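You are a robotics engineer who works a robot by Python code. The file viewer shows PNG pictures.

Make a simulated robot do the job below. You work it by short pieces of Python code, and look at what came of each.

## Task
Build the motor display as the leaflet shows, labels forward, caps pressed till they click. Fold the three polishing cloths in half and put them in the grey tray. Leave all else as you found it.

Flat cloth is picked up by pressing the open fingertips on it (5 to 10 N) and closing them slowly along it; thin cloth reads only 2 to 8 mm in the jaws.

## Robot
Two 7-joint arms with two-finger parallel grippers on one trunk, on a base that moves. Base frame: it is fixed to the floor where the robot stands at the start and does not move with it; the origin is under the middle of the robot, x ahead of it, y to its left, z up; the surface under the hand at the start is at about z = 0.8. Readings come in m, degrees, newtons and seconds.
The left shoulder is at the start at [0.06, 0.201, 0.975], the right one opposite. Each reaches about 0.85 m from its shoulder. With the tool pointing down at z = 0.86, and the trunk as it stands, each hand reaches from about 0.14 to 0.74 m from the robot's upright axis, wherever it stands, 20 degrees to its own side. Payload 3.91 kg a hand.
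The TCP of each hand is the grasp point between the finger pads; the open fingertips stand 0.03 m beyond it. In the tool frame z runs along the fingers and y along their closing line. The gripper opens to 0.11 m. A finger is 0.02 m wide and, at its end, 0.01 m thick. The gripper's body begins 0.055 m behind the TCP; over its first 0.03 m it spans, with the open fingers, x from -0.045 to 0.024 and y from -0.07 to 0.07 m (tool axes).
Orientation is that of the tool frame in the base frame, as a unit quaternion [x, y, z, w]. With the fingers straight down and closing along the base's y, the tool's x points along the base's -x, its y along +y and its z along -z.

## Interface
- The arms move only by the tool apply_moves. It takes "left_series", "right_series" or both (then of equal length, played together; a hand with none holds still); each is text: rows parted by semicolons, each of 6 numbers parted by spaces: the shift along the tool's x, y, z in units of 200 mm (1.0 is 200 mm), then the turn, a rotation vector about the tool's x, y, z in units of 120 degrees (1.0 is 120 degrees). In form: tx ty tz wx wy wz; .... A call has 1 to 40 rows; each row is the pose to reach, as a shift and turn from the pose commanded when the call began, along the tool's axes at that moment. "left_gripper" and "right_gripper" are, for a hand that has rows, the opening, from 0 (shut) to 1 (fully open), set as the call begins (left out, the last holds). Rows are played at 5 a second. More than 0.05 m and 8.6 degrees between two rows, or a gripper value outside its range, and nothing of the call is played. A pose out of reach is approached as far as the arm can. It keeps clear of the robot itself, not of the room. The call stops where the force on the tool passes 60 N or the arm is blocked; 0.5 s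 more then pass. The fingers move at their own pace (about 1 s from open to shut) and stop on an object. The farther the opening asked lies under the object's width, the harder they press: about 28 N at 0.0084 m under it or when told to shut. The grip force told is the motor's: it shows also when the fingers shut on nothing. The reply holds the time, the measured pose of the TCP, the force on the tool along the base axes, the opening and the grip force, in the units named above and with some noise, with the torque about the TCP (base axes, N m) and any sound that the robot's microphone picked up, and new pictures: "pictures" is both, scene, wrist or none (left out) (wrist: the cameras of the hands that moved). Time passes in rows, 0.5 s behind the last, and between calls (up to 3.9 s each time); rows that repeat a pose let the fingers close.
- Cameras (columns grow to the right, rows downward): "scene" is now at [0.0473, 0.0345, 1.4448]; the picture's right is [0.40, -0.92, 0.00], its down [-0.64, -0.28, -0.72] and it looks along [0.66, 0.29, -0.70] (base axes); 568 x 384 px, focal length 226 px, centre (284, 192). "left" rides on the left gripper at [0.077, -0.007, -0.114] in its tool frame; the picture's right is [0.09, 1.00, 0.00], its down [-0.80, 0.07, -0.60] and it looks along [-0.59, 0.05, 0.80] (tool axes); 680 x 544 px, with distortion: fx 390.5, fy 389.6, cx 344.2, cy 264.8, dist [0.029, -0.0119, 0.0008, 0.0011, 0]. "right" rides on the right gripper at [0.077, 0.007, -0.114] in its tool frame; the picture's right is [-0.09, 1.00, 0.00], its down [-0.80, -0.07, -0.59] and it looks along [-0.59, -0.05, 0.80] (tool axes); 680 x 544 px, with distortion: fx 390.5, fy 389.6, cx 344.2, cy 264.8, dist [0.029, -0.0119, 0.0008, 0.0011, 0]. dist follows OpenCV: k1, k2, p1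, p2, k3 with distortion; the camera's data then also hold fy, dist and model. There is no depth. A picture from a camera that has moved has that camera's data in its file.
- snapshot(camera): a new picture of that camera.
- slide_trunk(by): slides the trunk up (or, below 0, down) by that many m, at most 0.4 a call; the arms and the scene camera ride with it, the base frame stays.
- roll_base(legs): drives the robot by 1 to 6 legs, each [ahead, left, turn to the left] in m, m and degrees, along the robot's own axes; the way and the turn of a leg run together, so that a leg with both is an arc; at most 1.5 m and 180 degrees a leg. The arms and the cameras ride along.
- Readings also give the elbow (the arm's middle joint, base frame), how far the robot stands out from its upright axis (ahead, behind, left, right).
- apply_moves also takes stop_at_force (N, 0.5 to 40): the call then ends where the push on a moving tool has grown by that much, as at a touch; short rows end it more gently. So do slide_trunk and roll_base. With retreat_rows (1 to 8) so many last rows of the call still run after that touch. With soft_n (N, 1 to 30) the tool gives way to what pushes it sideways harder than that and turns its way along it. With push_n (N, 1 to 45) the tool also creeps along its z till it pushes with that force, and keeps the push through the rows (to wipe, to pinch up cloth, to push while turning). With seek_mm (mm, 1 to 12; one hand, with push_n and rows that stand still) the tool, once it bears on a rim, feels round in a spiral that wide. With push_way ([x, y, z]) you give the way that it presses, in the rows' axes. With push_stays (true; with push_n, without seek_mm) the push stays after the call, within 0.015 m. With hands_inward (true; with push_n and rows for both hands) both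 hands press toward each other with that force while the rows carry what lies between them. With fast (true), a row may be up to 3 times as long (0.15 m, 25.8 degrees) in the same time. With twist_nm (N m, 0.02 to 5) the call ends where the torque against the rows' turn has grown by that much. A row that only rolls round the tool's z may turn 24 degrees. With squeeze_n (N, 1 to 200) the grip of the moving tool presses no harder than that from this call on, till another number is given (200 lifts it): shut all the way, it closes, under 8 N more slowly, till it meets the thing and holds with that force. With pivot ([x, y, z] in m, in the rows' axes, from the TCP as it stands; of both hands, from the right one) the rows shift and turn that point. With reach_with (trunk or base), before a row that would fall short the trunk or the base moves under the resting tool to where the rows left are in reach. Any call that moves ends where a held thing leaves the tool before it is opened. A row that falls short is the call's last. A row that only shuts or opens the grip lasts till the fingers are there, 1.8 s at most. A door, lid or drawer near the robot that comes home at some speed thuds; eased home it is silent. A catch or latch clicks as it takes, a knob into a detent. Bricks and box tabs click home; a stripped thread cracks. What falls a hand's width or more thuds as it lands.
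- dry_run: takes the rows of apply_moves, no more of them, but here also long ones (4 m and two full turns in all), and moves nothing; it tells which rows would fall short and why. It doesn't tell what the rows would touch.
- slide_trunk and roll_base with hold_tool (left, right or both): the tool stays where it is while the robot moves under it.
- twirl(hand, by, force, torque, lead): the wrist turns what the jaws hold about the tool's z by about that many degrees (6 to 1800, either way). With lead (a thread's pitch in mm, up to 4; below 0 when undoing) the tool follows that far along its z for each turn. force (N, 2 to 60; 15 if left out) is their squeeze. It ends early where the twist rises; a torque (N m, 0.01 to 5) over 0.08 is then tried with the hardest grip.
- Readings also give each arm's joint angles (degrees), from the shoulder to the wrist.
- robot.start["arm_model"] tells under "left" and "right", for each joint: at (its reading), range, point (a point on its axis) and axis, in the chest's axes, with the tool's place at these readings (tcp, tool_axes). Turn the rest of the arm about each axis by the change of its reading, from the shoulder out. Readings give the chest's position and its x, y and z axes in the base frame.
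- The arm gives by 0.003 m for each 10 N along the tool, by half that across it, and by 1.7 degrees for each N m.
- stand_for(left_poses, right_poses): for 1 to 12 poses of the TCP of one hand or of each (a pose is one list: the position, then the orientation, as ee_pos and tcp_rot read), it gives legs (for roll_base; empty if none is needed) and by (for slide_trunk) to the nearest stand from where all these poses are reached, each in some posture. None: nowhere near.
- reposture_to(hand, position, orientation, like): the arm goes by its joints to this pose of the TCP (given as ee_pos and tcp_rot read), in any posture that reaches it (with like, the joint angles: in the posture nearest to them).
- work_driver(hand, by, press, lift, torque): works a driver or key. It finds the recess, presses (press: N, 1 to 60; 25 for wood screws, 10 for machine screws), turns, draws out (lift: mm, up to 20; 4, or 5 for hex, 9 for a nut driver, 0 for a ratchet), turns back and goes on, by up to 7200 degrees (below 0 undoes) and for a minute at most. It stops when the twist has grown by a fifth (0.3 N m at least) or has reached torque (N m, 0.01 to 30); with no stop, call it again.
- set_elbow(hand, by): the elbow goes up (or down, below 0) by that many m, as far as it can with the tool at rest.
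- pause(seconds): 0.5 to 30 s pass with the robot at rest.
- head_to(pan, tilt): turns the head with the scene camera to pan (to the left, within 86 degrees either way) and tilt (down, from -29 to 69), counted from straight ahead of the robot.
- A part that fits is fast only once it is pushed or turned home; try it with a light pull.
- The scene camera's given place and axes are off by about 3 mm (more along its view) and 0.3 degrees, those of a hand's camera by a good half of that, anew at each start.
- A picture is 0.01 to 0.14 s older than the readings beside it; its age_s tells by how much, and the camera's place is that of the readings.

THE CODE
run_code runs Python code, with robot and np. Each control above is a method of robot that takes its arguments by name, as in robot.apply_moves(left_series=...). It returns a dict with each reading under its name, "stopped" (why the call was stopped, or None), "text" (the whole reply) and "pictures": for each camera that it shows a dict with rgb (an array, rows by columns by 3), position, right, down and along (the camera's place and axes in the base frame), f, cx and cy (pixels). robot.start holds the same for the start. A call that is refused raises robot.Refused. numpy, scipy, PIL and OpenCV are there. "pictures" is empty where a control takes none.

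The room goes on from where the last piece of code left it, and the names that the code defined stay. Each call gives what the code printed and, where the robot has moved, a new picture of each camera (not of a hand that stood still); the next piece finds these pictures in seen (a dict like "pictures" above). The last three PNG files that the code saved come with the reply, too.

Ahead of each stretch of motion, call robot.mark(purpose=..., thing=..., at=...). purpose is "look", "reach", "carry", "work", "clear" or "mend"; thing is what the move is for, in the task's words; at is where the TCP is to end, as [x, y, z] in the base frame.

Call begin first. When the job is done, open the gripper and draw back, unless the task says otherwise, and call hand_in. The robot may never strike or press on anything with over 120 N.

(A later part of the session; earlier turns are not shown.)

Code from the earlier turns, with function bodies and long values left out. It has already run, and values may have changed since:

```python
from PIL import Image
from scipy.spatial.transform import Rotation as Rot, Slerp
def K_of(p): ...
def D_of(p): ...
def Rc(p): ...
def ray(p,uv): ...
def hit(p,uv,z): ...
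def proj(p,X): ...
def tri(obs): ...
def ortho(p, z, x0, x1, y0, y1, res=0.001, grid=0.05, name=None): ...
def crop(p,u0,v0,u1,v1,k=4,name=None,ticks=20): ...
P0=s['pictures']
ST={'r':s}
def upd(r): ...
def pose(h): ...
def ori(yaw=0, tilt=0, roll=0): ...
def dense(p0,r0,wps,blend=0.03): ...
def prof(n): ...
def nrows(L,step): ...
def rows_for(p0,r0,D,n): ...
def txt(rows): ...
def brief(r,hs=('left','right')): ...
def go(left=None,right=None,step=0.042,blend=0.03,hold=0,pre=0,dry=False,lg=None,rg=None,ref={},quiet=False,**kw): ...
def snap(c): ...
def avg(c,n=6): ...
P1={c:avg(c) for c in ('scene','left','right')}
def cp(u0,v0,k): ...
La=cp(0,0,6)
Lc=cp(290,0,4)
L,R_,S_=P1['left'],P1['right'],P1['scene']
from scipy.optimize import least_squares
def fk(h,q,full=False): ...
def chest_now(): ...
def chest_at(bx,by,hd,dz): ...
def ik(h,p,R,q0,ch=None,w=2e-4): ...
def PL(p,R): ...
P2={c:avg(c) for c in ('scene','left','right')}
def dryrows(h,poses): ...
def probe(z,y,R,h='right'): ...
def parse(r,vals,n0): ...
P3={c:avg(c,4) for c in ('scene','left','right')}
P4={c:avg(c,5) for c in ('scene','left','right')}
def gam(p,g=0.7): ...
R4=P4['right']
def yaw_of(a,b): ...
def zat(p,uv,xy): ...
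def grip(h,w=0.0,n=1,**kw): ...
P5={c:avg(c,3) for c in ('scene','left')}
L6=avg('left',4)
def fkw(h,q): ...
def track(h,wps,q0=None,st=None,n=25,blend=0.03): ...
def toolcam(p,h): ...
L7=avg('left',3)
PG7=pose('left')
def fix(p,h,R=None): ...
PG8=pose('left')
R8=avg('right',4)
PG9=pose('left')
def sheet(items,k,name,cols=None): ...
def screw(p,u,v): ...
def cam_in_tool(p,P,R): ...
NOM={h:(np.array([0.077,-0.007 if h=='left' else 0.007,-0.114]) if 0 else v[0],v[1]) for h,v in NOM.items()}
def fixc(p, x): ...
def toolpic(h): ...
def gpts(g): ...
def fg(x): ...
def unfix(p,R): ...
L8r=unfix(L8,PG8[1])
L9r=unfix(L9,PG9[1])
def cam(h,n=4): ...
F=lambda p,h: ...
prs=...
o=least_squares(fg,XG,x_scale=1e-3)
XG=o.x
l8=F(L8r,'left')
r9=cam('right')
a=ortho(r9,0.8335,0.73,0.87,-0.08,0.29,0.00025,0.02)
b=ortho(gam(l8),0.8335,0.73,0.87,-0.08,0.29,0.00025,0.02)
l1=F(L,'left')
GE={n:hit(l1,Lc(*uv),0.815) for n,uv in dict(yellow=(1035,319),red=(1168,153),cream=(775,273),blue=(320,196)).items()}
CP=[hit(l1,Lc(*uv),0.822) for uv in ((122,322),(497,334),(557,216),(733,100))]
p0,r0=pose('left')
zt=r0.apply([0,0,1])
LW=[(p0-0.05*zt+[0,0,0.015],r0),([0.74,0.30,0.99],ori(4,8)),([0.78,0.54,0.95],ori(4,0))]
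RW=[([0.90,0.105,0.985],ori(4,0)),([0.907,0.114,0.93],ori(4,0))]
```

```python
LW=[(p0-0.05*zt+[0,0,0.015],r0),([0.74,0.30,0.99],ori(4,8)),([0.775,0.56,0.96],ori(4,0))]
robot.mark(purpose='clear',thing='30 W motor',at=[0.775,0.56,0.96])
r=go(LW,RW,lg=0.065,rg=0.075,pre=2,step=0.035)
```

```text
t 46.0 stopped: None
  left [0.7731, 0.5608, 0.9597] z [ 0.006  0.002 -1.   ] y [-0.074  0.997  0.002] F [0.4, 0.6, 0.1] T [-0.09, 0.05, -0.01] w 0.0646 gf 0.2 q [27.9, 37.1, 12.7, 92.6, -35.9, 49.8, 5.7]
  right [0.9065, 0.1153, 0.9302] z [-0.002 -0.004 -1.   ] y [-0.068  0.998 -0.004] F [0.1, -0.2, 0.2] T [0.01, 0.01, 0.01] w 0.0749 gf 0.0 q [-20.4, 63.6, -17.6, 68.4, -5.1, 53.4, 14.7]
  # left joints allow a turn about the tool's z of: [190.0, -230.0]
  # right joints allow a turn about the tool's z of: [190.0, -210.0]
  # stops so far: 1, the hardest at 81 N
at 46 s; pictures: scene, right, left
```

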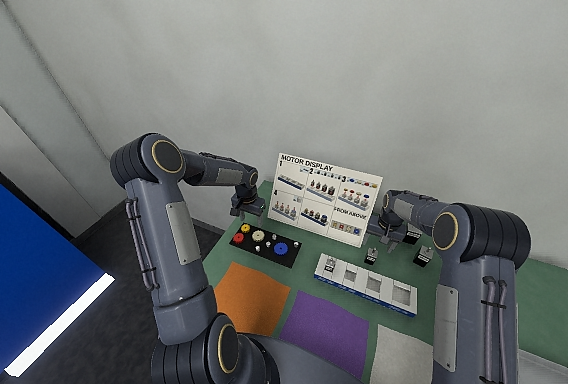

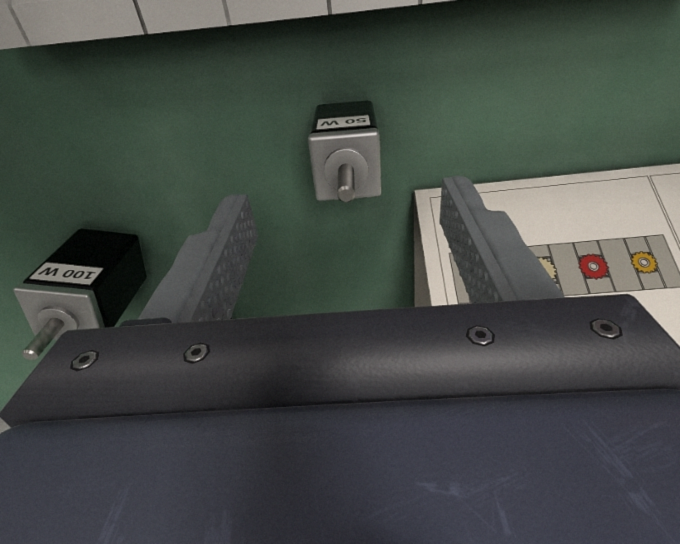

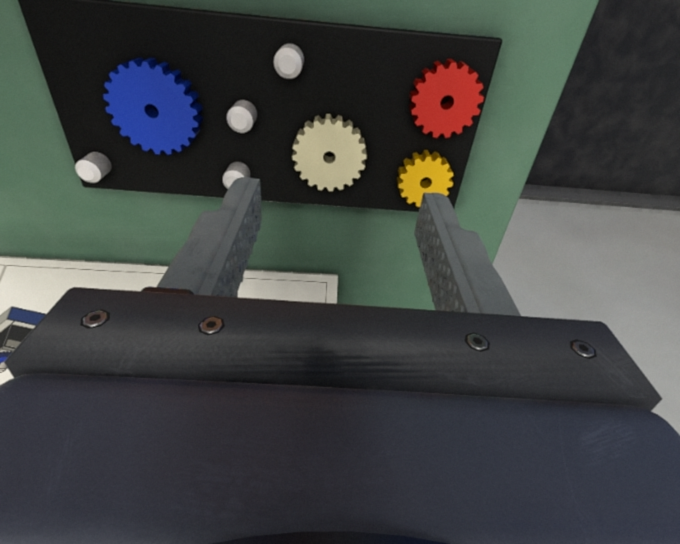

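```python
print(ST['r']['chest position'])
r10=cam('right'); l10=cam('left')
crop(gam(r10),290,90,400,215,8,'a.png',10)
crop(gam(r10),0,215,160,370,6,'b.png',10)
```

```text
[0.3162, 0.1685, 1.1452]
at 46 s; pictures: a.png, b.png
```

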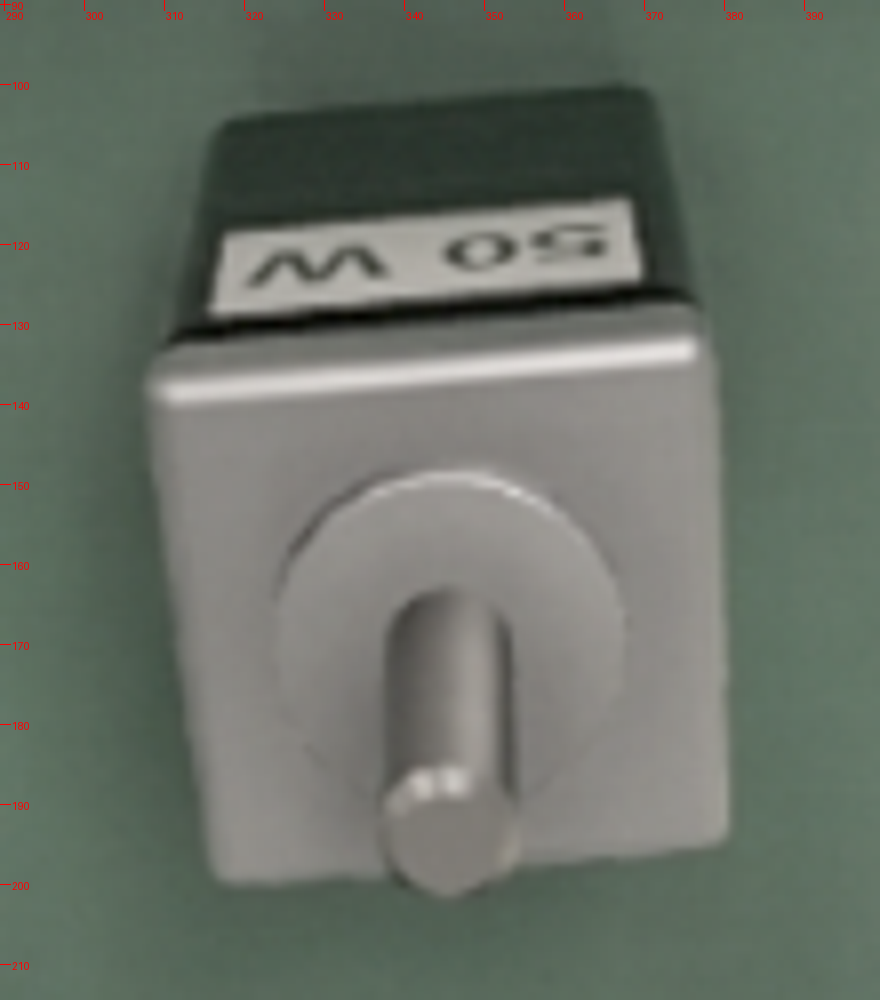

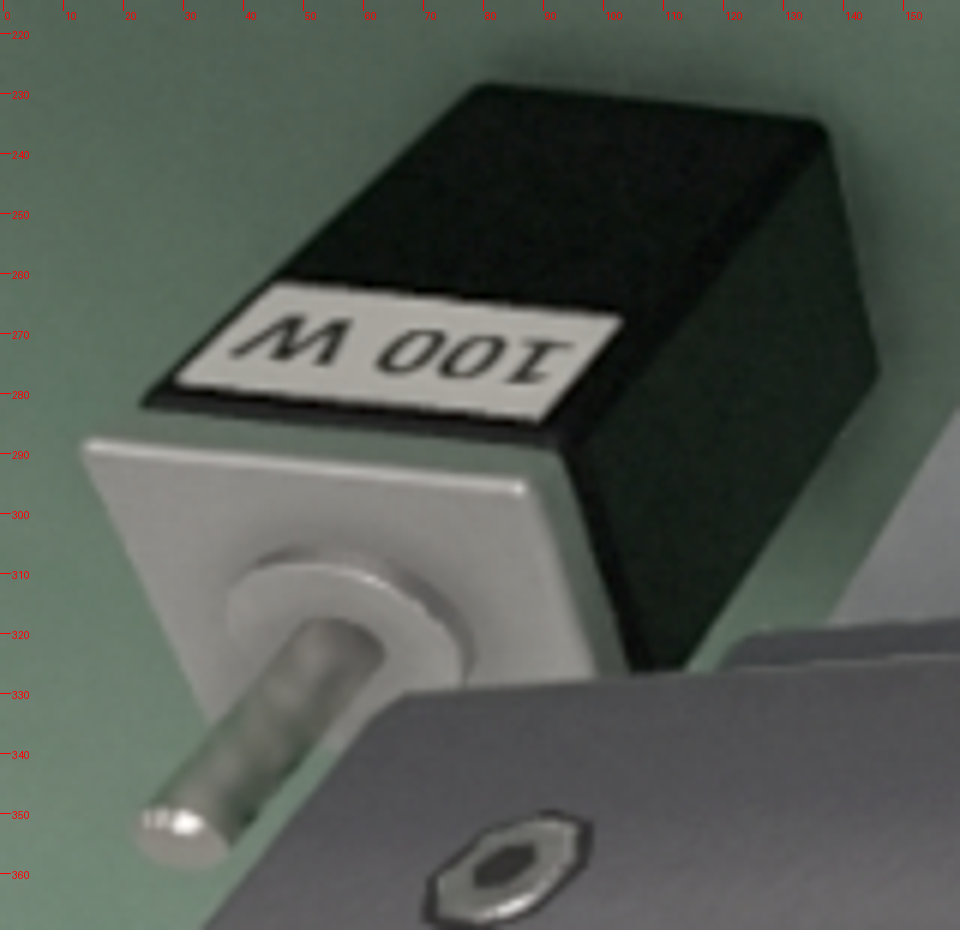

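```python
A=cp(290,90,8);B=cp(0,215,6)
def sq(p,uvs,z):
    q=hit(p,uvs,z); c=q.mean(0)
    y1=yaw_of(q[0],q[1]);y2=yaw_of(q[3],q[2]); 
    y3=np.degrees(np.arctan2(*(q[3]-q[0])[[1,0]]));y4=np.degrees(np.arctan2(*(q[2]-q[1])[[1,0]]))
    print('z',z,'centre',c,'yaw %.1f %.1f %.1f %.1f'%(y1[0],y2[0],y3,y4),'sides %.4f %.4f %.4f %.4f'%(y1[1],y2[1],np.linalg.norm(q[3]-q[0]),np.linalg.norm(q[2]-q[1])))
    return c
for z in (0.855,0.857): sq(r10,[A(144,388),A(716,338),A(732,842),A(213,888)],z)
q=hit(r10,[A(215,122),A(655,82)],0.8); print(q,yaw_of(*q))
print('tip',*tri([(r10,A(450,835)),(l8,cp(0,110,6)(792,803)),(l1,La(460,890))]),hit(r10,A(450,835),0.886))
q=hit(r10,[B(478,80),B(828,120),B(882,375)],0.8); print('100 bottom',q,yaw_of(q[0],q[1]),(q[0]+q[2])/2)
q=hit(r10,[B(78,440),B(532,487)],0.866); print('100 top',q,yaw_of(*q)); print(hit(r10,B(183,838),0.896))
```

```text
z 0.855 centre [0.9085 0.1153 0.855 ] yaw 3.8 4.5 3.5 3.7 sides 0.0339 0.0340 0.0330 0.0326
z 0.857 centre [0.9077 0.1153 0.857 ] yaw 3.8 4.5 3.5 3.7 sides 0.0335 0.0337 0.0326 0.0322
[[0.8922 0.0983 0.8   ]
 [0.8901 0.1304 0.8   ]] (np.float64(3.7211998598360756), np.float64(0.032156180095918654))
tip [0.9074 0.1163 0.888 ] [0.0011 0.0006 0.0008] [0.9076 0.1153 0.886 ]
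100 bottom [[ 0.9728 -0.0755  0.8   ]
 [ 0.9791 -0.0362  0.8   ]
 [ 1.018  -0.0423  0.8   ]] (np.float64(-9.058318837914289), np.float64(0.039759616635011145)) [ 0.9954 -0.0589  0.8   ]
100 top [[ 0.9733 -0.0774  0.866 ]
 [ 0.9801 -0.0368  0.866 ]] (np.float64(-9.49846299688706), np.float64(0.04118042046887874))
[ 0.9958 -0.0589  0.896 ]
at 46 s; pictures: none, as the robot has not moved
```

```python
def pick(h,G,R,thing,sq_=28,step=0.02,f=6):
    robot.mark(purpose='reach',thing=thing,at=[float(x) for x in G])
    r=go(**{h:[(G,R)]},step=step,stop_at_force=f)
    if r['stopped']: return r
    return grip(h,0.0,squeeze_n=sq_)
r=pick('right',[0.9078,0.1153,0.865],ori(3.9,0),'50 W motor')
```

```text
t 48.9 stopped: None
  right [0.9085, 0.1151, 0.8649] z [ 0.002  0.008 -1.   ] y [-0.068  0.998  0.008] F [0.1, -0.2, 0.1] T [0.01, 0.02, 0.01] w 0.0749 gf 0.0 q [-17.2, 70.8, -16.7, 66.4, -4.8, 47.2, 14.1]
  # right joints allow a turn about the tool's z of: [190.0, -210.0]
  # stops so far: 1, the hardest at 81 N
t 50.0 stopped: None
  right [0.9084, 0.1153, 0.8653] z [-0.002  0.006 -1.   ] y [-0.068  0.998  0.006] F [-0.4, 0.2, 0.8] T [0.0, 0.03, 0.0] w 0.0338 gf 28.0 q [-17.3, 70.9, -16.8, 66.2, -4.8, 47.6, 14.2]
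  # right joints allow a turn about the tool's z of: [190.0, -210.0]
  # stops so far: 1, the hardest at 81 N
at 50 s; pictures: scene, right
```

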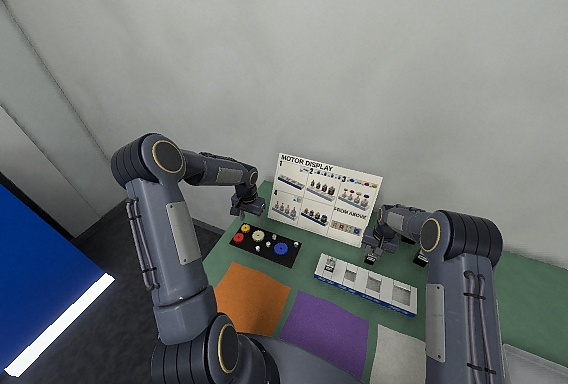

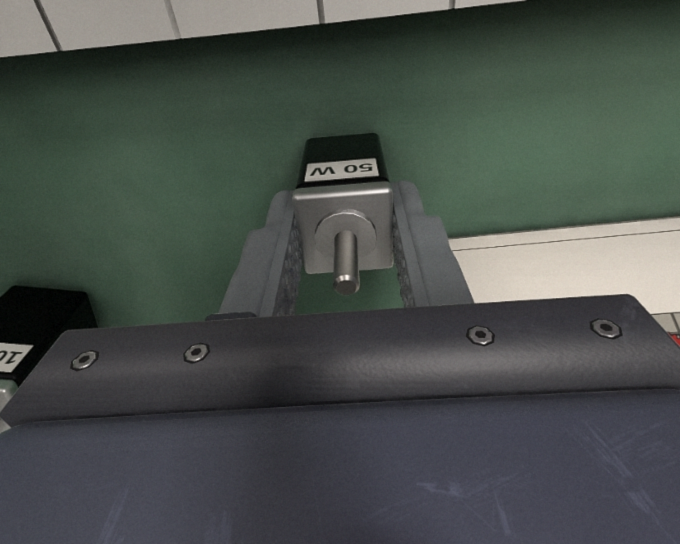

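```python
r11=cam('right'); PG11=pose('right')
p0,r0=PG11
RP2=Rot.from_euler('z',0.3,degrees=True)*r0
H2=np.array([0.7966,0.1636,0.915])
robot.mark(purpose='carry',thing='50 W motor',at=H2.tolist())
r=go(right=[(p0+[0,0,0.065],r0),(H2+[0.005,0,0.018],RP2),(H2,RP2)],step=0.035,blend=0.02)
r12=cam('right')
crop(gam(r12),270,80,430,290,5,'a.png',10)
ortho(gam(r12),0.8335,0.74,0.85,0.06,0.27,0.00015,0.01,'b.png')
```

```text
t 51.9 stopped: None
  right [0.7961, 0.1642, 0.9142] z [-0.     0.002 -1.   ] y [-0.076  0.997  0.002] F [0.1, -0.1, -2.8] T [0.01, 0.01, 0.01] w 0.0334 gf 27.7 q [-32.0, 58.2, -18.0, 92.2, -5.3, 38.3, 24.9]
  # right joints allow a turn about the tool's z of: [190.0, -240.0]
  # stops so far: 1, the hardest at 81 N
at 52 s; pictures: scene, right, a.png, b.png
```

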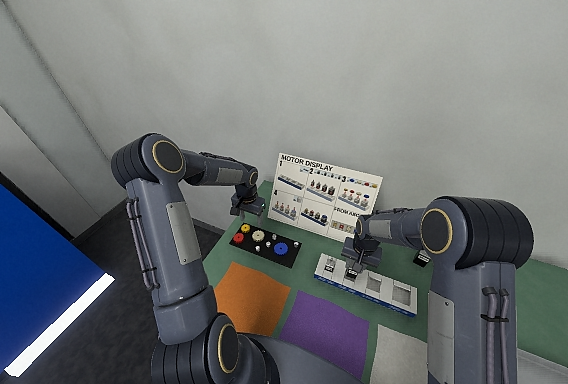

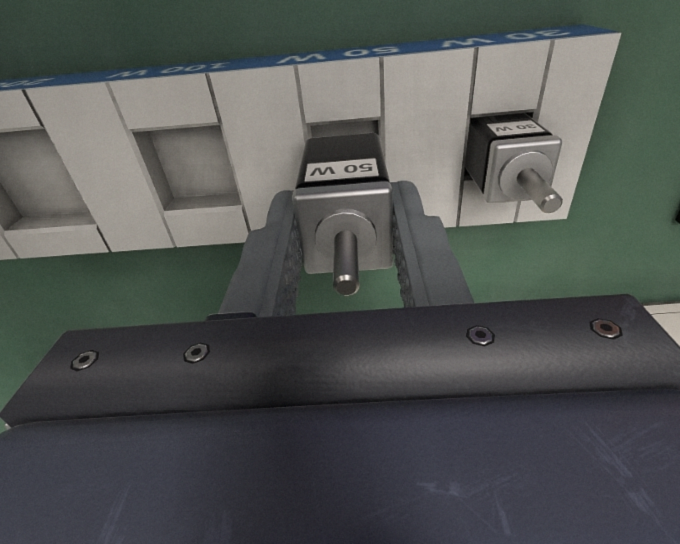

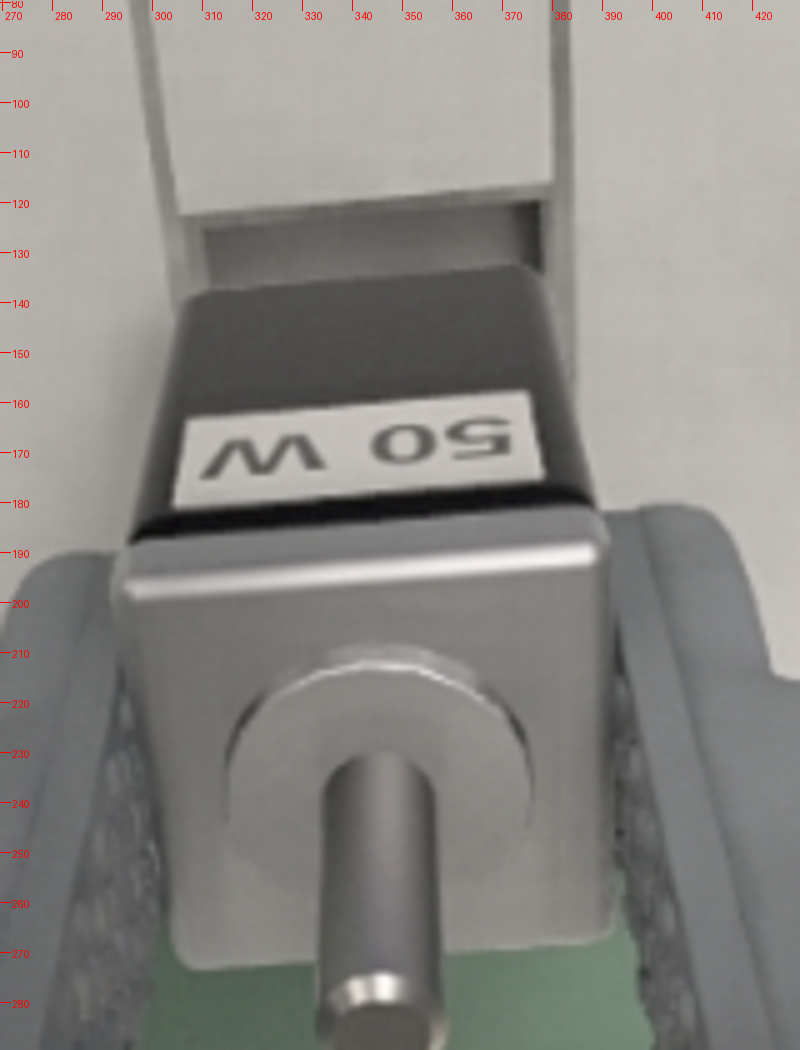

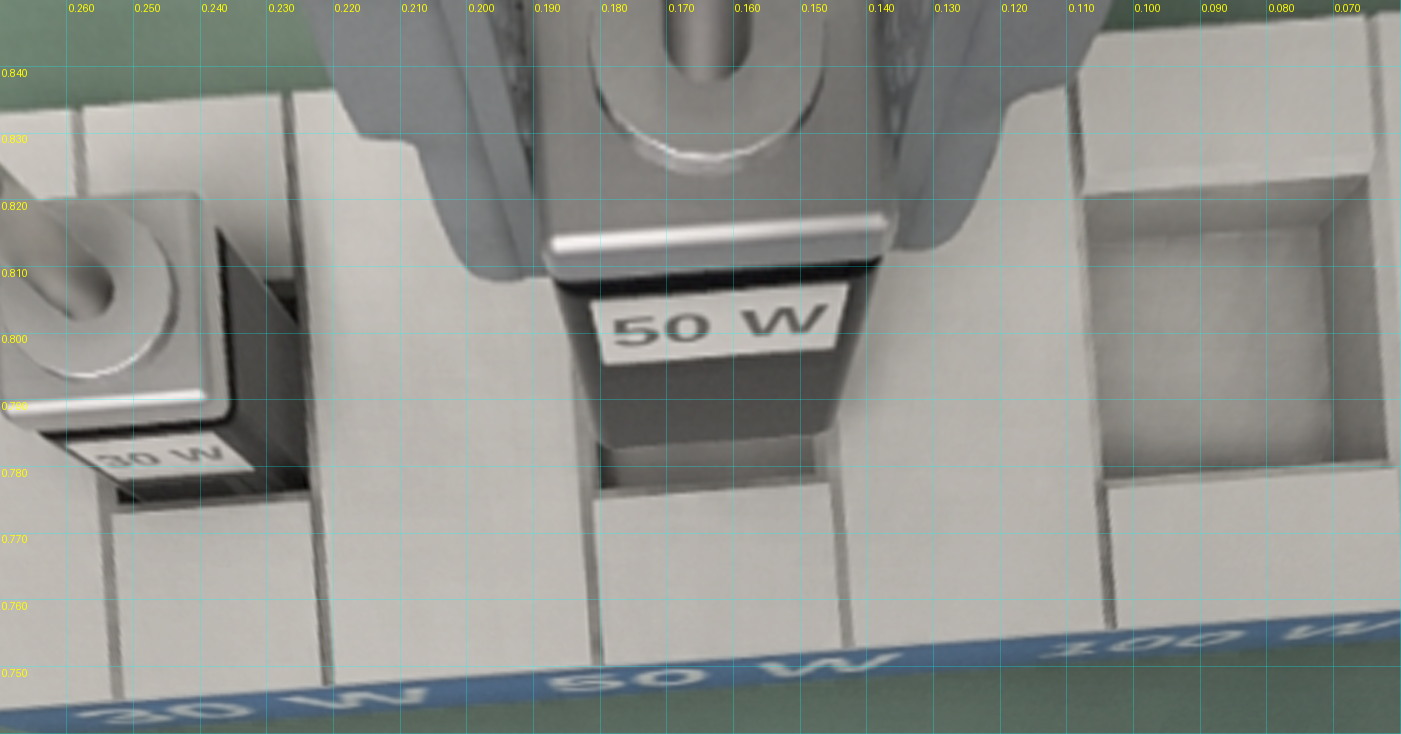

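```python
p0,r0=pose('right')
T2=np.array([0.7967,0.1643,0.882])
robot.mark(purpose='carry',thing='50 W motor',at=T2.tolist())
r=go(right=[(T2+[0,0,0.022],RP2),(T2,RP2)],step=0.012,blend=0.004,stop_at_force=5)
```

```text
t 53.7 stopped: None
  right [0.7971, 0.1644, 0.8817] z [-0.     0.002 -1.   ] y [-0.076  0.997  0.002] F [0.2, -0.1, -2.7] T [0.01, 0.02, 0.01] w 0.0334 gf 28.2 q [-30.4, 62.6, -17.6, 91.1, -5.2, 34.7, 24.7]
  # right joints allow a turn about the tool's z of: [190.0, -240.0]
  # stops so far: 1, the hardest at 81 N
at 54 s; pictures: scene, right
```

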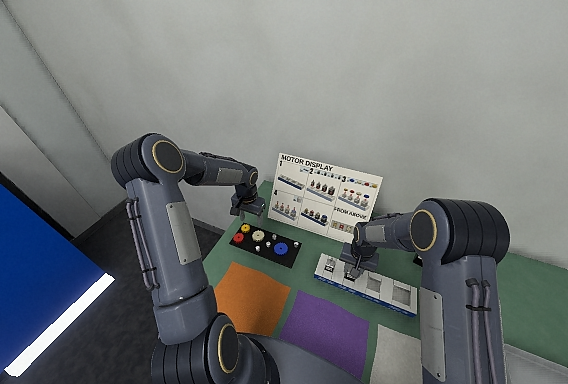

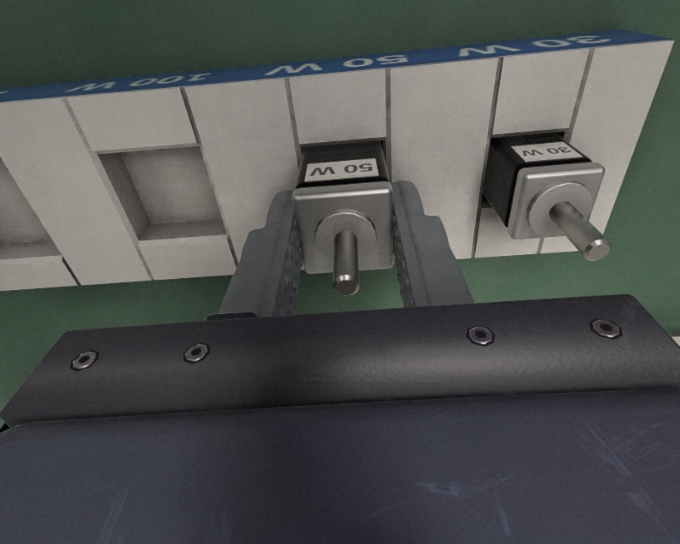

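```python
p0,r0=pose('right')
r=go(right=[(p0+[0,0,-0.005],r0)],step=0.003,stop_at_force=4)
```

```text
t 54.7 stopped: stopped in row 2 (right hand): the force on the tool changed by as much as was asked; the commanded pose now lies on the row's line, as far along as the tool got
  right [0.7966, 0.1648, 0.8815] z [-0.     0.004 -1.   ] y [-0.076  0.997  0.004] F [-0.1, 0.5, -1.2] T [0.04, 0.08, 0.01] w 0.0334 gf 27.9 q [-30.4, 62.6, -17.6, 91.2, -5.2, 34.7, 24.7]
  # right joints allow a turn about the tool's z of: [190.0, -240.0]
  # stops so far: 1, the hardest at 81 N
  # stopped in row 2 (right hand): the force on the tool changed by as much as was asked; the commanded pose now lies on the row's line, as far along as the tool got
at 55 s; pictures: scene
```

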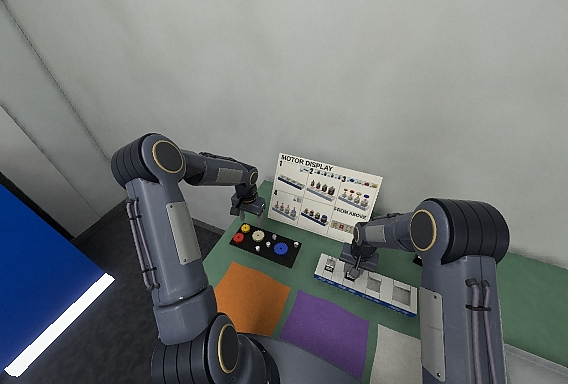

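```python
p0,r0=pose('right')
robot.mark(purpose='reach',thing='100 W motor',at=[0.9956,-0.0589,0.935])
RW=[(p0+[0,0,0.075],r0),([0.985,-0.05,0.955],ori(-9.3,0)),([0.9956,-0.0589,0.935],ori(-9.3,0))]
go(right=RW+[([0.9956,-0.0589,0.874],ori(-9.3,0))],dry=True)
r=go(right=RW,rg=0.075,pre=2,step=0.04,blend=0.02)
r13=cam('right')
crop(gam(r13),280,90,410,235,7,'a.png',10)
```

```text
12 rows; every row is in reach
t 58.4 stopped: None
  right [0.9945, -0.0615, 0.9338] z [-0.002  0.004 -1.   ] y [0.163 0.987 0.004] F [0.2, 0.1, -0.1] T [-0.02, 0.03, 0.02] w 0.0749 gf 0.1 q [0.1, 68.9, -18.7, 42.1, -2.4, 67.5, 7.2]
  # right joints allow a turn about the tool's z of: [180.0, -190.0]
  # stops so far: 1, the hardest at 81 N
at 58 s; pictures: scene, right, a.png
```

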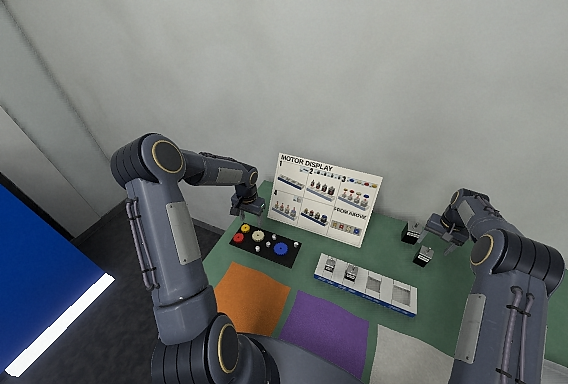

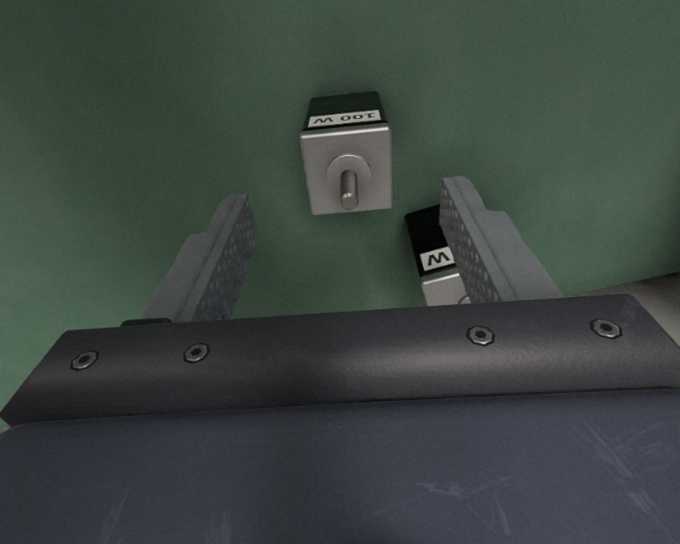

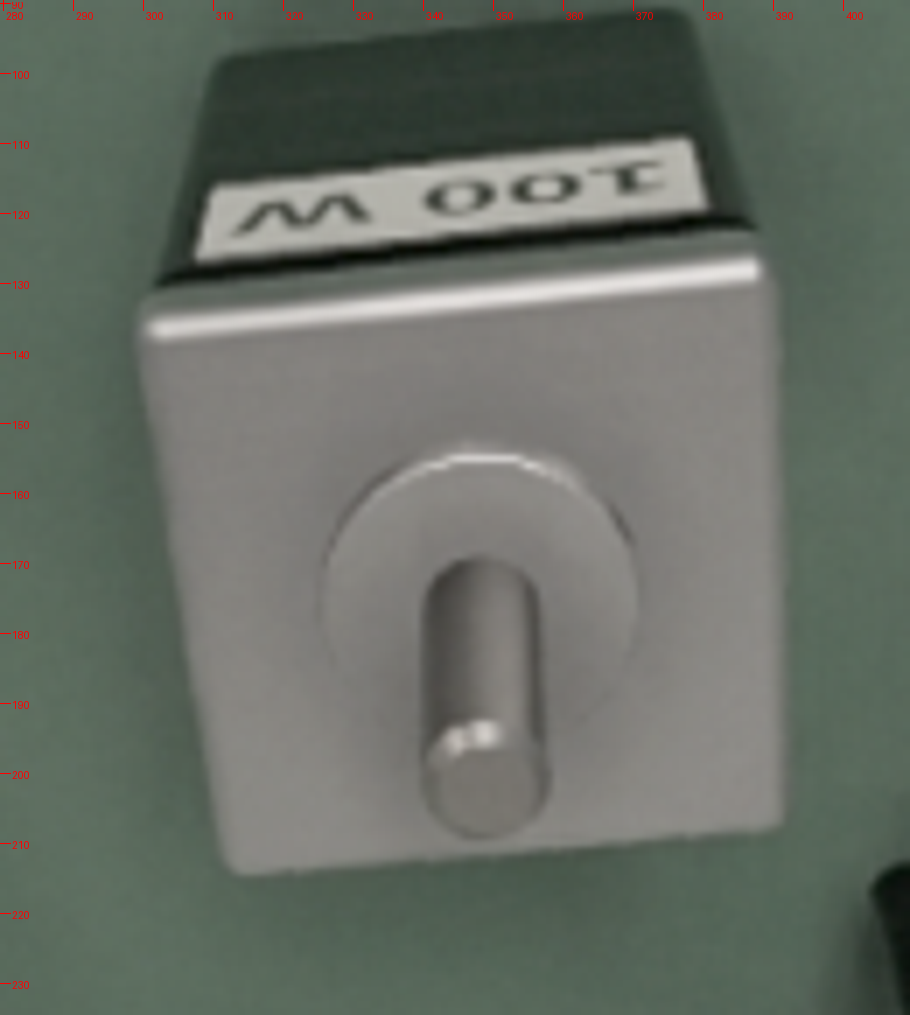

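```python
A=cp(280,90,7)
c=sq(r13,[A(136,325),A(773,260),A(786,826),A(224,879)],0.865)
q=hit(r13,[A(213,58),A(690,3)],0.8); print(q,yaw_of(*q)); print(hit(r13,A(487,782),0.896),*tri([(r13,A(487,782)),(r10,B(183,838))]))
M3=c.copy()
r=pick('right',[c[0]-0.0002,c[1],0.872],ori(-9.0,0),'100 W motor')
```

```text
z 0.865 centre [ 0.9971 -0.0606  0.865 ] yaw -8.8 -8.5 -9.4 -9.1 sides 0.0414 0.0416 0.0412 0.0410
[[ 0.9728 -0.0768  0.8   ]
 [ 0.9787 -0.0373  0.8   ]] (np.float64(-8.44474225198934), np.float64(0.040008525358289596))
[ 0.996  -0.0602  0.896 ] [ 0.9968 -0.0602  0.8949] [0.0002 0.0002]
t 61.4 stopped: None
  right [0.9974, -0.0606, 0.872] z [ 0.     0.004 -1.   ] y [0.163 0.987 0.004] F [0.1, -0.2, 0.0] T [0.03, 0.01, 0.0] w 0.0749 gf 0.0 q [2.6, 75.9, -18.3, 38.9, -2.2, 63.4, 7.2]
  # right joints allow a turn about the tool's z of: [180.0, -190.0]
  # stops so far: 1, the hardest at 81 N
t 63.2 stopped: None
  right [0.9979, -0.0606, 0.872] z [-0.002  0.002 -1.   ] y [0.157 0.988 0.002] F [1.8, 0.9, 0.1] T [0.05, -0.04, 0.02] w 0.0418 gf 28.3 q [2.6, 76.0, -18.2, 38.6, -2.3, 63.7, 6.9]
  # right joints allow a turn about the tool's z of: [180.0, -190.0]
  # stops so far: 1, the hardest at 81 N
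at 63 s; pictures: scene, right
```

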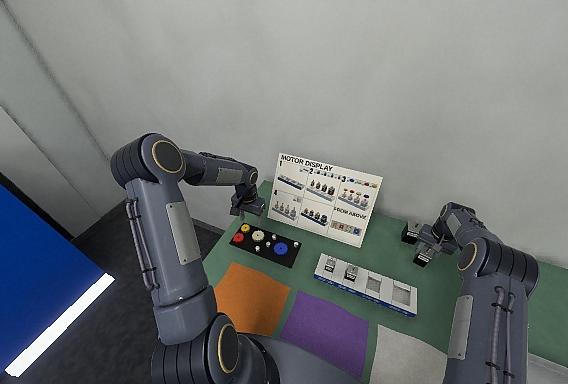

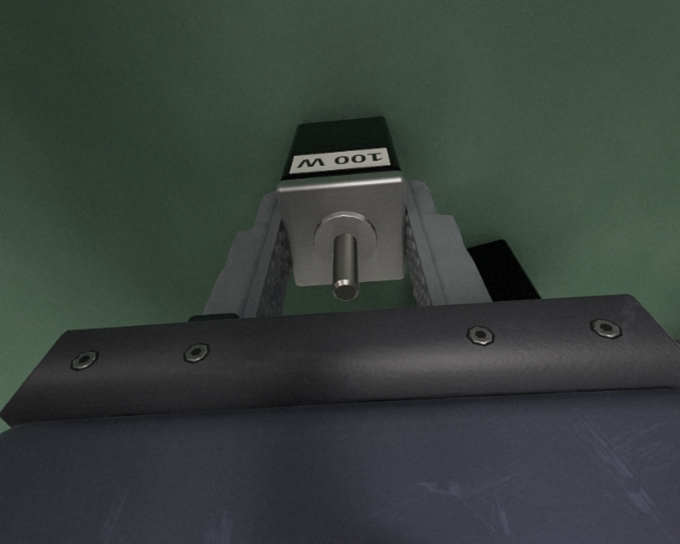

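```python
p0,r0=pose('right')
RP3=ori(4.2,0); H3=np.array([0.803,0.0828,0.921])
robot.mark(purpose='carry',thing='100 W motor',at=H3.tolist())
r=go(right=[(p0+[-0.01,0,0.065],r0),(H3+[0.005,-0.003,0.018],RP3),(H3,RP3)],step=0.038,blend=0.02)
r14=cam('right')
crop(gam(r14),260,70,440,310,4,'a.png',10)
ortho(gam(r14),0.8335,0.74,0.85,-0.04,0.17,0.00015,0.01,'b.png')
print(r14['position'])
```

```text
t 65.6 stopped: None
  right [0.8024, 0.0837, 0.9196] z [ 0.006 -0.004 -1.   ] y [-0.068  0.998 -0.004] F [0.1, -0.3, -4.8] T [0.04, 0.01, 0.01] w 0.0418 gf 27.9 q [-24.1, 52.1, -19.3, 97.7, -8.2, 35.7, 17.9]
  # right joints allow a turn about the tool's z of: [210.0, -230.0]
  # stops so far: 1, the hardest at 81 N
[0.7273 0.0853 1.029 ]
at 66 s; pictures: scene, right, a.png, b.png
```

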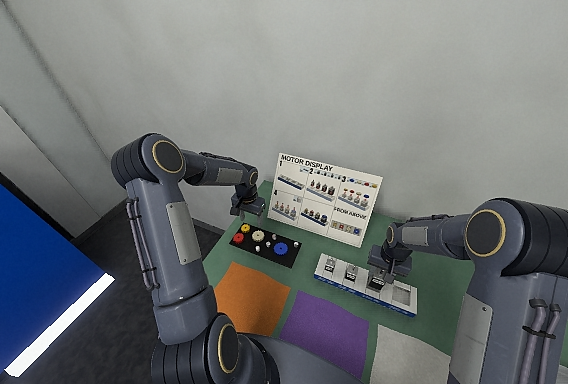

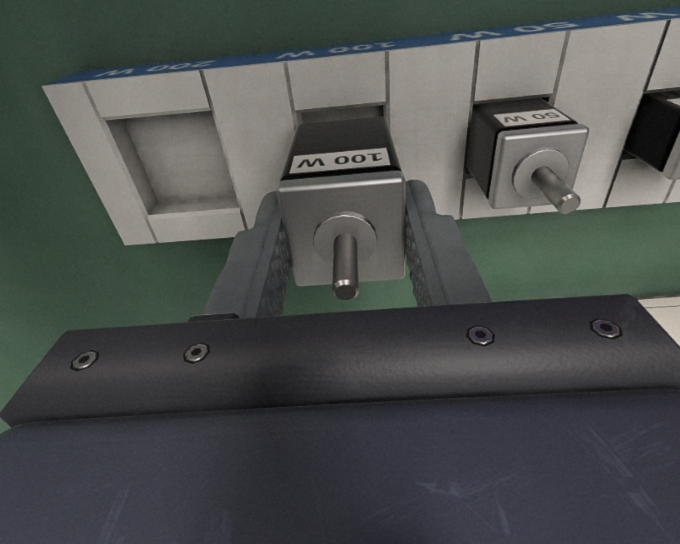

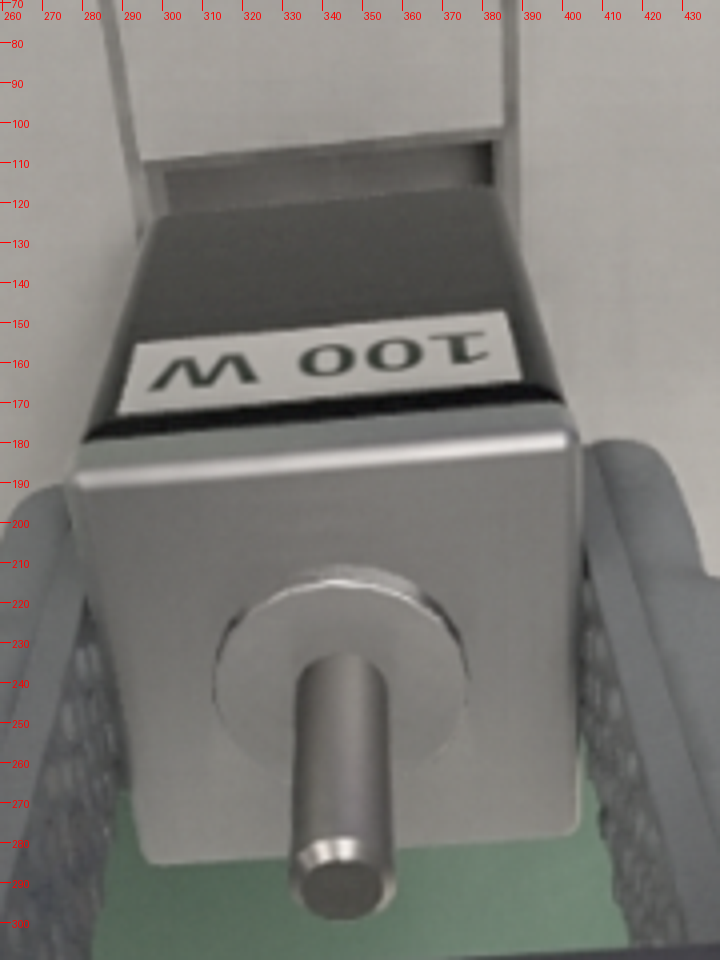

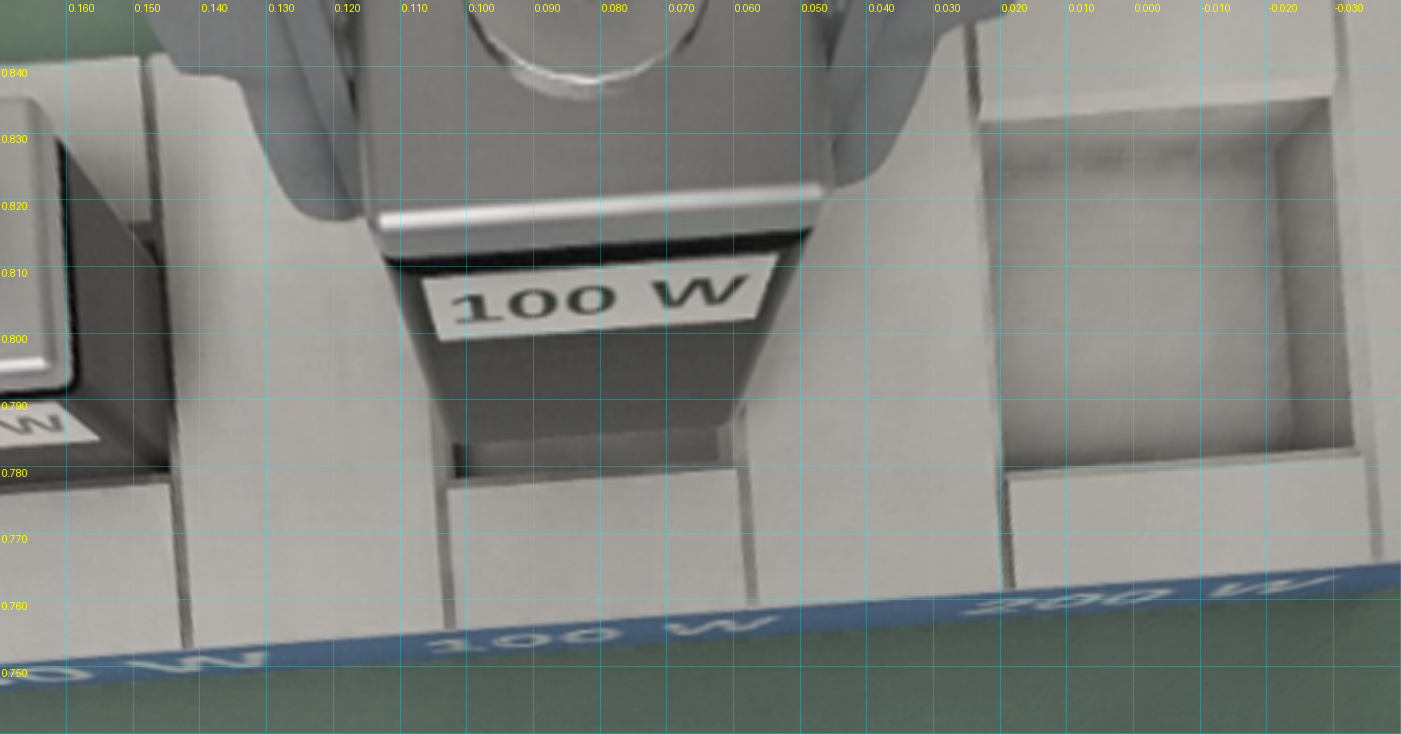

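```python
T3=np.array([0.8033,0.083,0.885])
robot.mark(purpose='carry',thing='100 W motor',at=T3.tolist())
r=go(right=[(T3+[0,0,0.026],RP3),(T3,RP3)],step=0.012,blend=0.004,stop_at_force=6)
```

```text
t 67.9 stopped: stopped in row 4 (right hand): the force on the tool changed by as much as was asked; the commanded pose now lies on the row's line, as far along as the tool got
  right [0.8033, 0.0838, 0.8883] z [-0.     0.002 -1.   ] y [-0.076  0.997  0.002] F [0.2, -0.2, -4.7] T [0.03, 0.03, 0.01] w 0.0418 gf 27.8 q [-21.9, 56.3, -18.4, 96.6, -8.0, 32.5, 17.0]
  # right joints allow a turn about the tool's z of: [210.0, -230.0]
  # stops so far: 1, the hardest at 81 N
  # stopped in row 4 (right hand): the force on the tool changed by as much as was asked; the commanded pose now lies on the row's line, as far along as the tool got
at 68 s; pictures: scene, right
```

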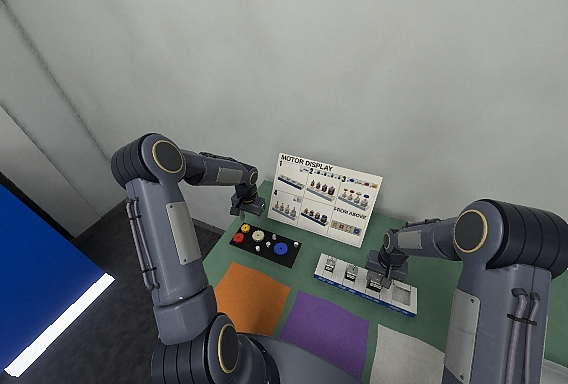

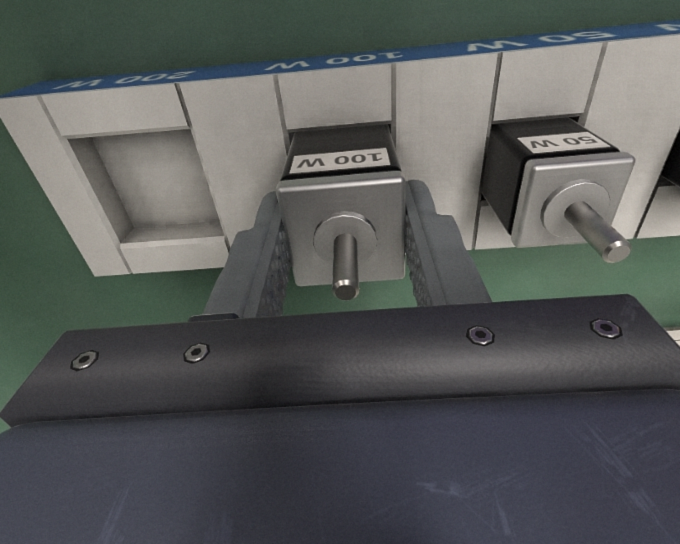

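```python
p0,r0=pose('right')
R4g=ori(4.5,20); G4=np.array([1.082,-0.0095,0.882]); z4=R4g.apply([0,0,1]); pre4=G4-0.06*z4
robot.mark(purpose='reach',thing='200 W motor',at=pre4.tolist())
RW=[(p0+[0,0,0.078],r0),(pre4+[-0.02,0.005,0.025],R4g),(pre4,R4g)]
go(right=RW+[(G4,R4g)],dry=True)
r=go(right=RW,rg=0.082,pre=2,step=0.04,blend=0.02)
r15=cam('right')
crop(gam(r15),270,40,420,250,5,'a.png',10)
```

```text
12 rows; every row is in reach
t 71.3 stopped: None
  right [1.0617, -0.012, 0.9373] z [ 0.338  0.029 -0.941] y [-0.078  0.997  0.003] F [0.5, -0.7, -0.1] T [0.07, 0.07, 0.06] w 0.0821 gf 0.0 q [-2.0, 70.0, -13.7, 43.6, -7.3, 46.2, -0.6]
  # right joints allow a turn about the tool's z of: [190.0, -190.0]
  # stops so far: 1, the hardest at 81 N
at 71 s; pictures: scene, right, a.png
```

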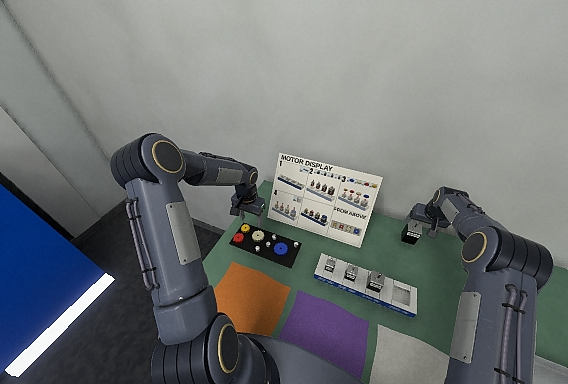

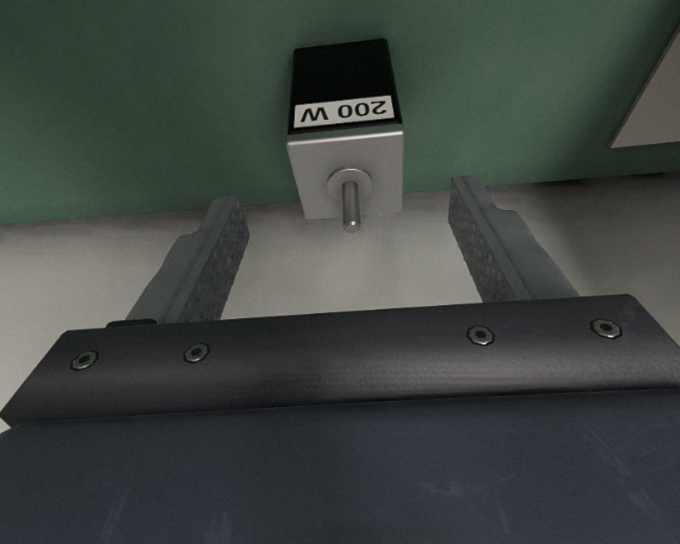

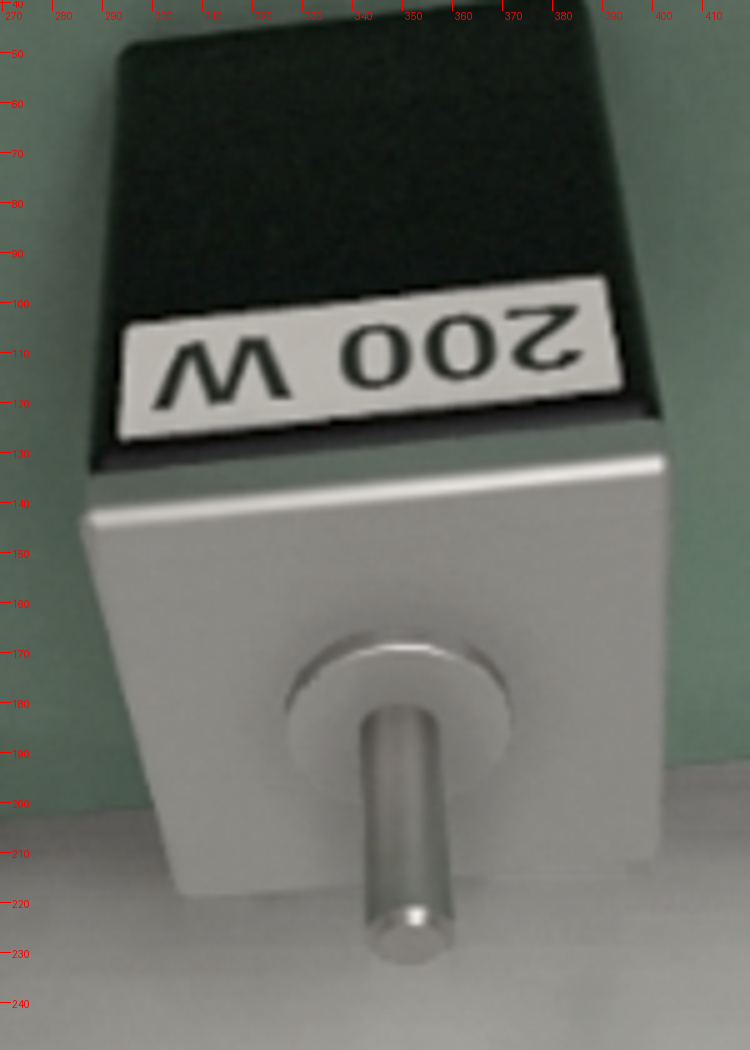

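```python
A=cp(270,40,5)
for z in (0.875,0.877): c=sq(r15,[A(80,520),A(670,460),A(660,865),A(178,900)],z)
q=hit(r15,[A(120,46),A(585,-8)],0.8); print(q,yaw_of(*q))
print(yaw_of(*hit(r15,[A(124,325),A(605,275)],0.853)),yaw_of(*hit(r15,[A(118,441),A(624,388)],0.867)))
print(hit(r15,A(410,938),0.906))
```

```text
z 0.875 centre [ 1.0909 -0.0082  0.875 ] yaw 5.1 3.7 4.5 5.8 sides 0.0515 0.0527 0.0514 0.0527
z 0.877 centre [ 1.0889 -0.0082  0.877 ] yaw 5.1 3.7 4.5 5.8 sides 0.0507 0.0519 0.0506 0.0519
[[ 1.0653 -0.0352  0.8   ]
 [ 1.0609  0.0146  0.8   ]] (np.float64(5.045462332688712), np.float64(0.04995867560810785))
(np.float64(4.861019783357261), np.float64(0.04414288464323874)) (np.float64(5.14966127663613), np.float64(0.04488719803763135))
[ 1.0884 -0.0083  0.906 ]
at 71 s; pictures: none, as the robot has not moved
```

```python
r=pick('right',[1.083,-0.0086,0.881],ori(5.0,20),'200 W motor',sq_=40)
```

```text
t 74.7 stopped: None
  right [1.0833, -0.0088, 0.881] z [ 0.338  0.029 -0.941] y [-0.091  0.996 -0.002] F [0.4, -0.8, -0.2] T [0.08, 0.04, 0.05] w 0.0821 gf 0.2 q [1.2, 81.6, -12.9, 29.0, -7.0, 48.8, -2.3]
  # right joints allow a turn about the tool's z of: [180.0, -180.0]
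  # stops so far: 1, the hardest at 81 N
t 76.0 stopped: None
  right [1.0826, -0.0086, 0.8815] z [ 0.338  0.031 -0.941] y [-0.091  0.996  0.   ] F [-1.7, -1.0, -0.3] T [0.07, 0.02, 0.05] w 0.0521 gf 28.2 q [1.2, 81.4, -12.8, 29.5, -7.0, 48.5, -2.3]
  # right joints allow a turn about the tool's z of: [180.0, -180.0]
  # stops so far: 1, the hardest at 81 N
at 76 s; pictures: scene, right
```

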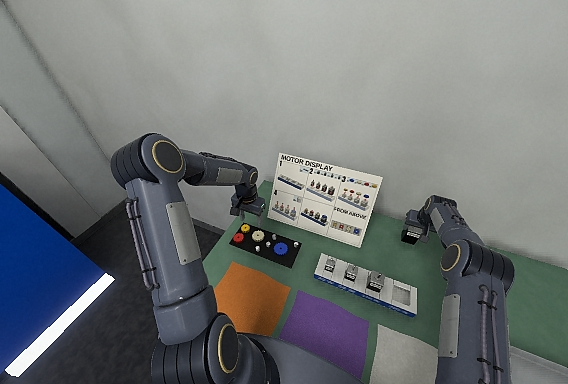

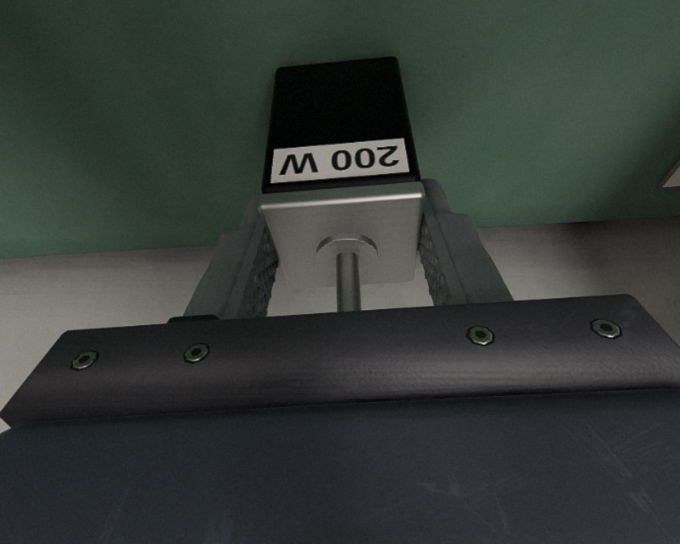

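```python
r16=cam('right'); PG16=pose('right')
p0,r0=PG16
RP4=ori(4.2,20); H4=np.array([0.8024,-0.0065,0.933])
robot.mark(purpose='carry',thing='200 W motor',at=H4.tolist())
r=go(right=[(p0+[-0.015,0,0.06],r0),(H4+[0.005,0,0.02],RP4),(H4,RP4)],step=0.035,blend=0.02)
r17=cam('right')
Image.fromarray(np.hstack([np.array(crop(gam(p),240,20,450,320,3,ticks=10)) for p in (r16,r17)])).save('a.png')
ortho(gam(r17),0.8335,0.74,0.85,-0.08,0.13,0.00015,0.01,'b.png')
print(r17['position'])
```

```text
t 78.9 stopped: None
  right [0.8015, -0.0062, 0.9316] z [ 0.342  0.022 -0.939] y [-0.071  0.997 -0.002] F [0.2, -0.8, -8.7] T [0.08, 0.1, 0.05] w 0.0521 gf 28.5 q [-21.1, 42.3, -28.4, 116.4, -12.8, 4.6, 11.2]
  # right joints allow a turn about the tool's z of: [240.0, -240.0]
  # stops so far: 1, the hardest at 81 N
[ 0.6939 -0.0075  1.0091]
at 79 s; pictures: scene, right, a.png, b.png
```

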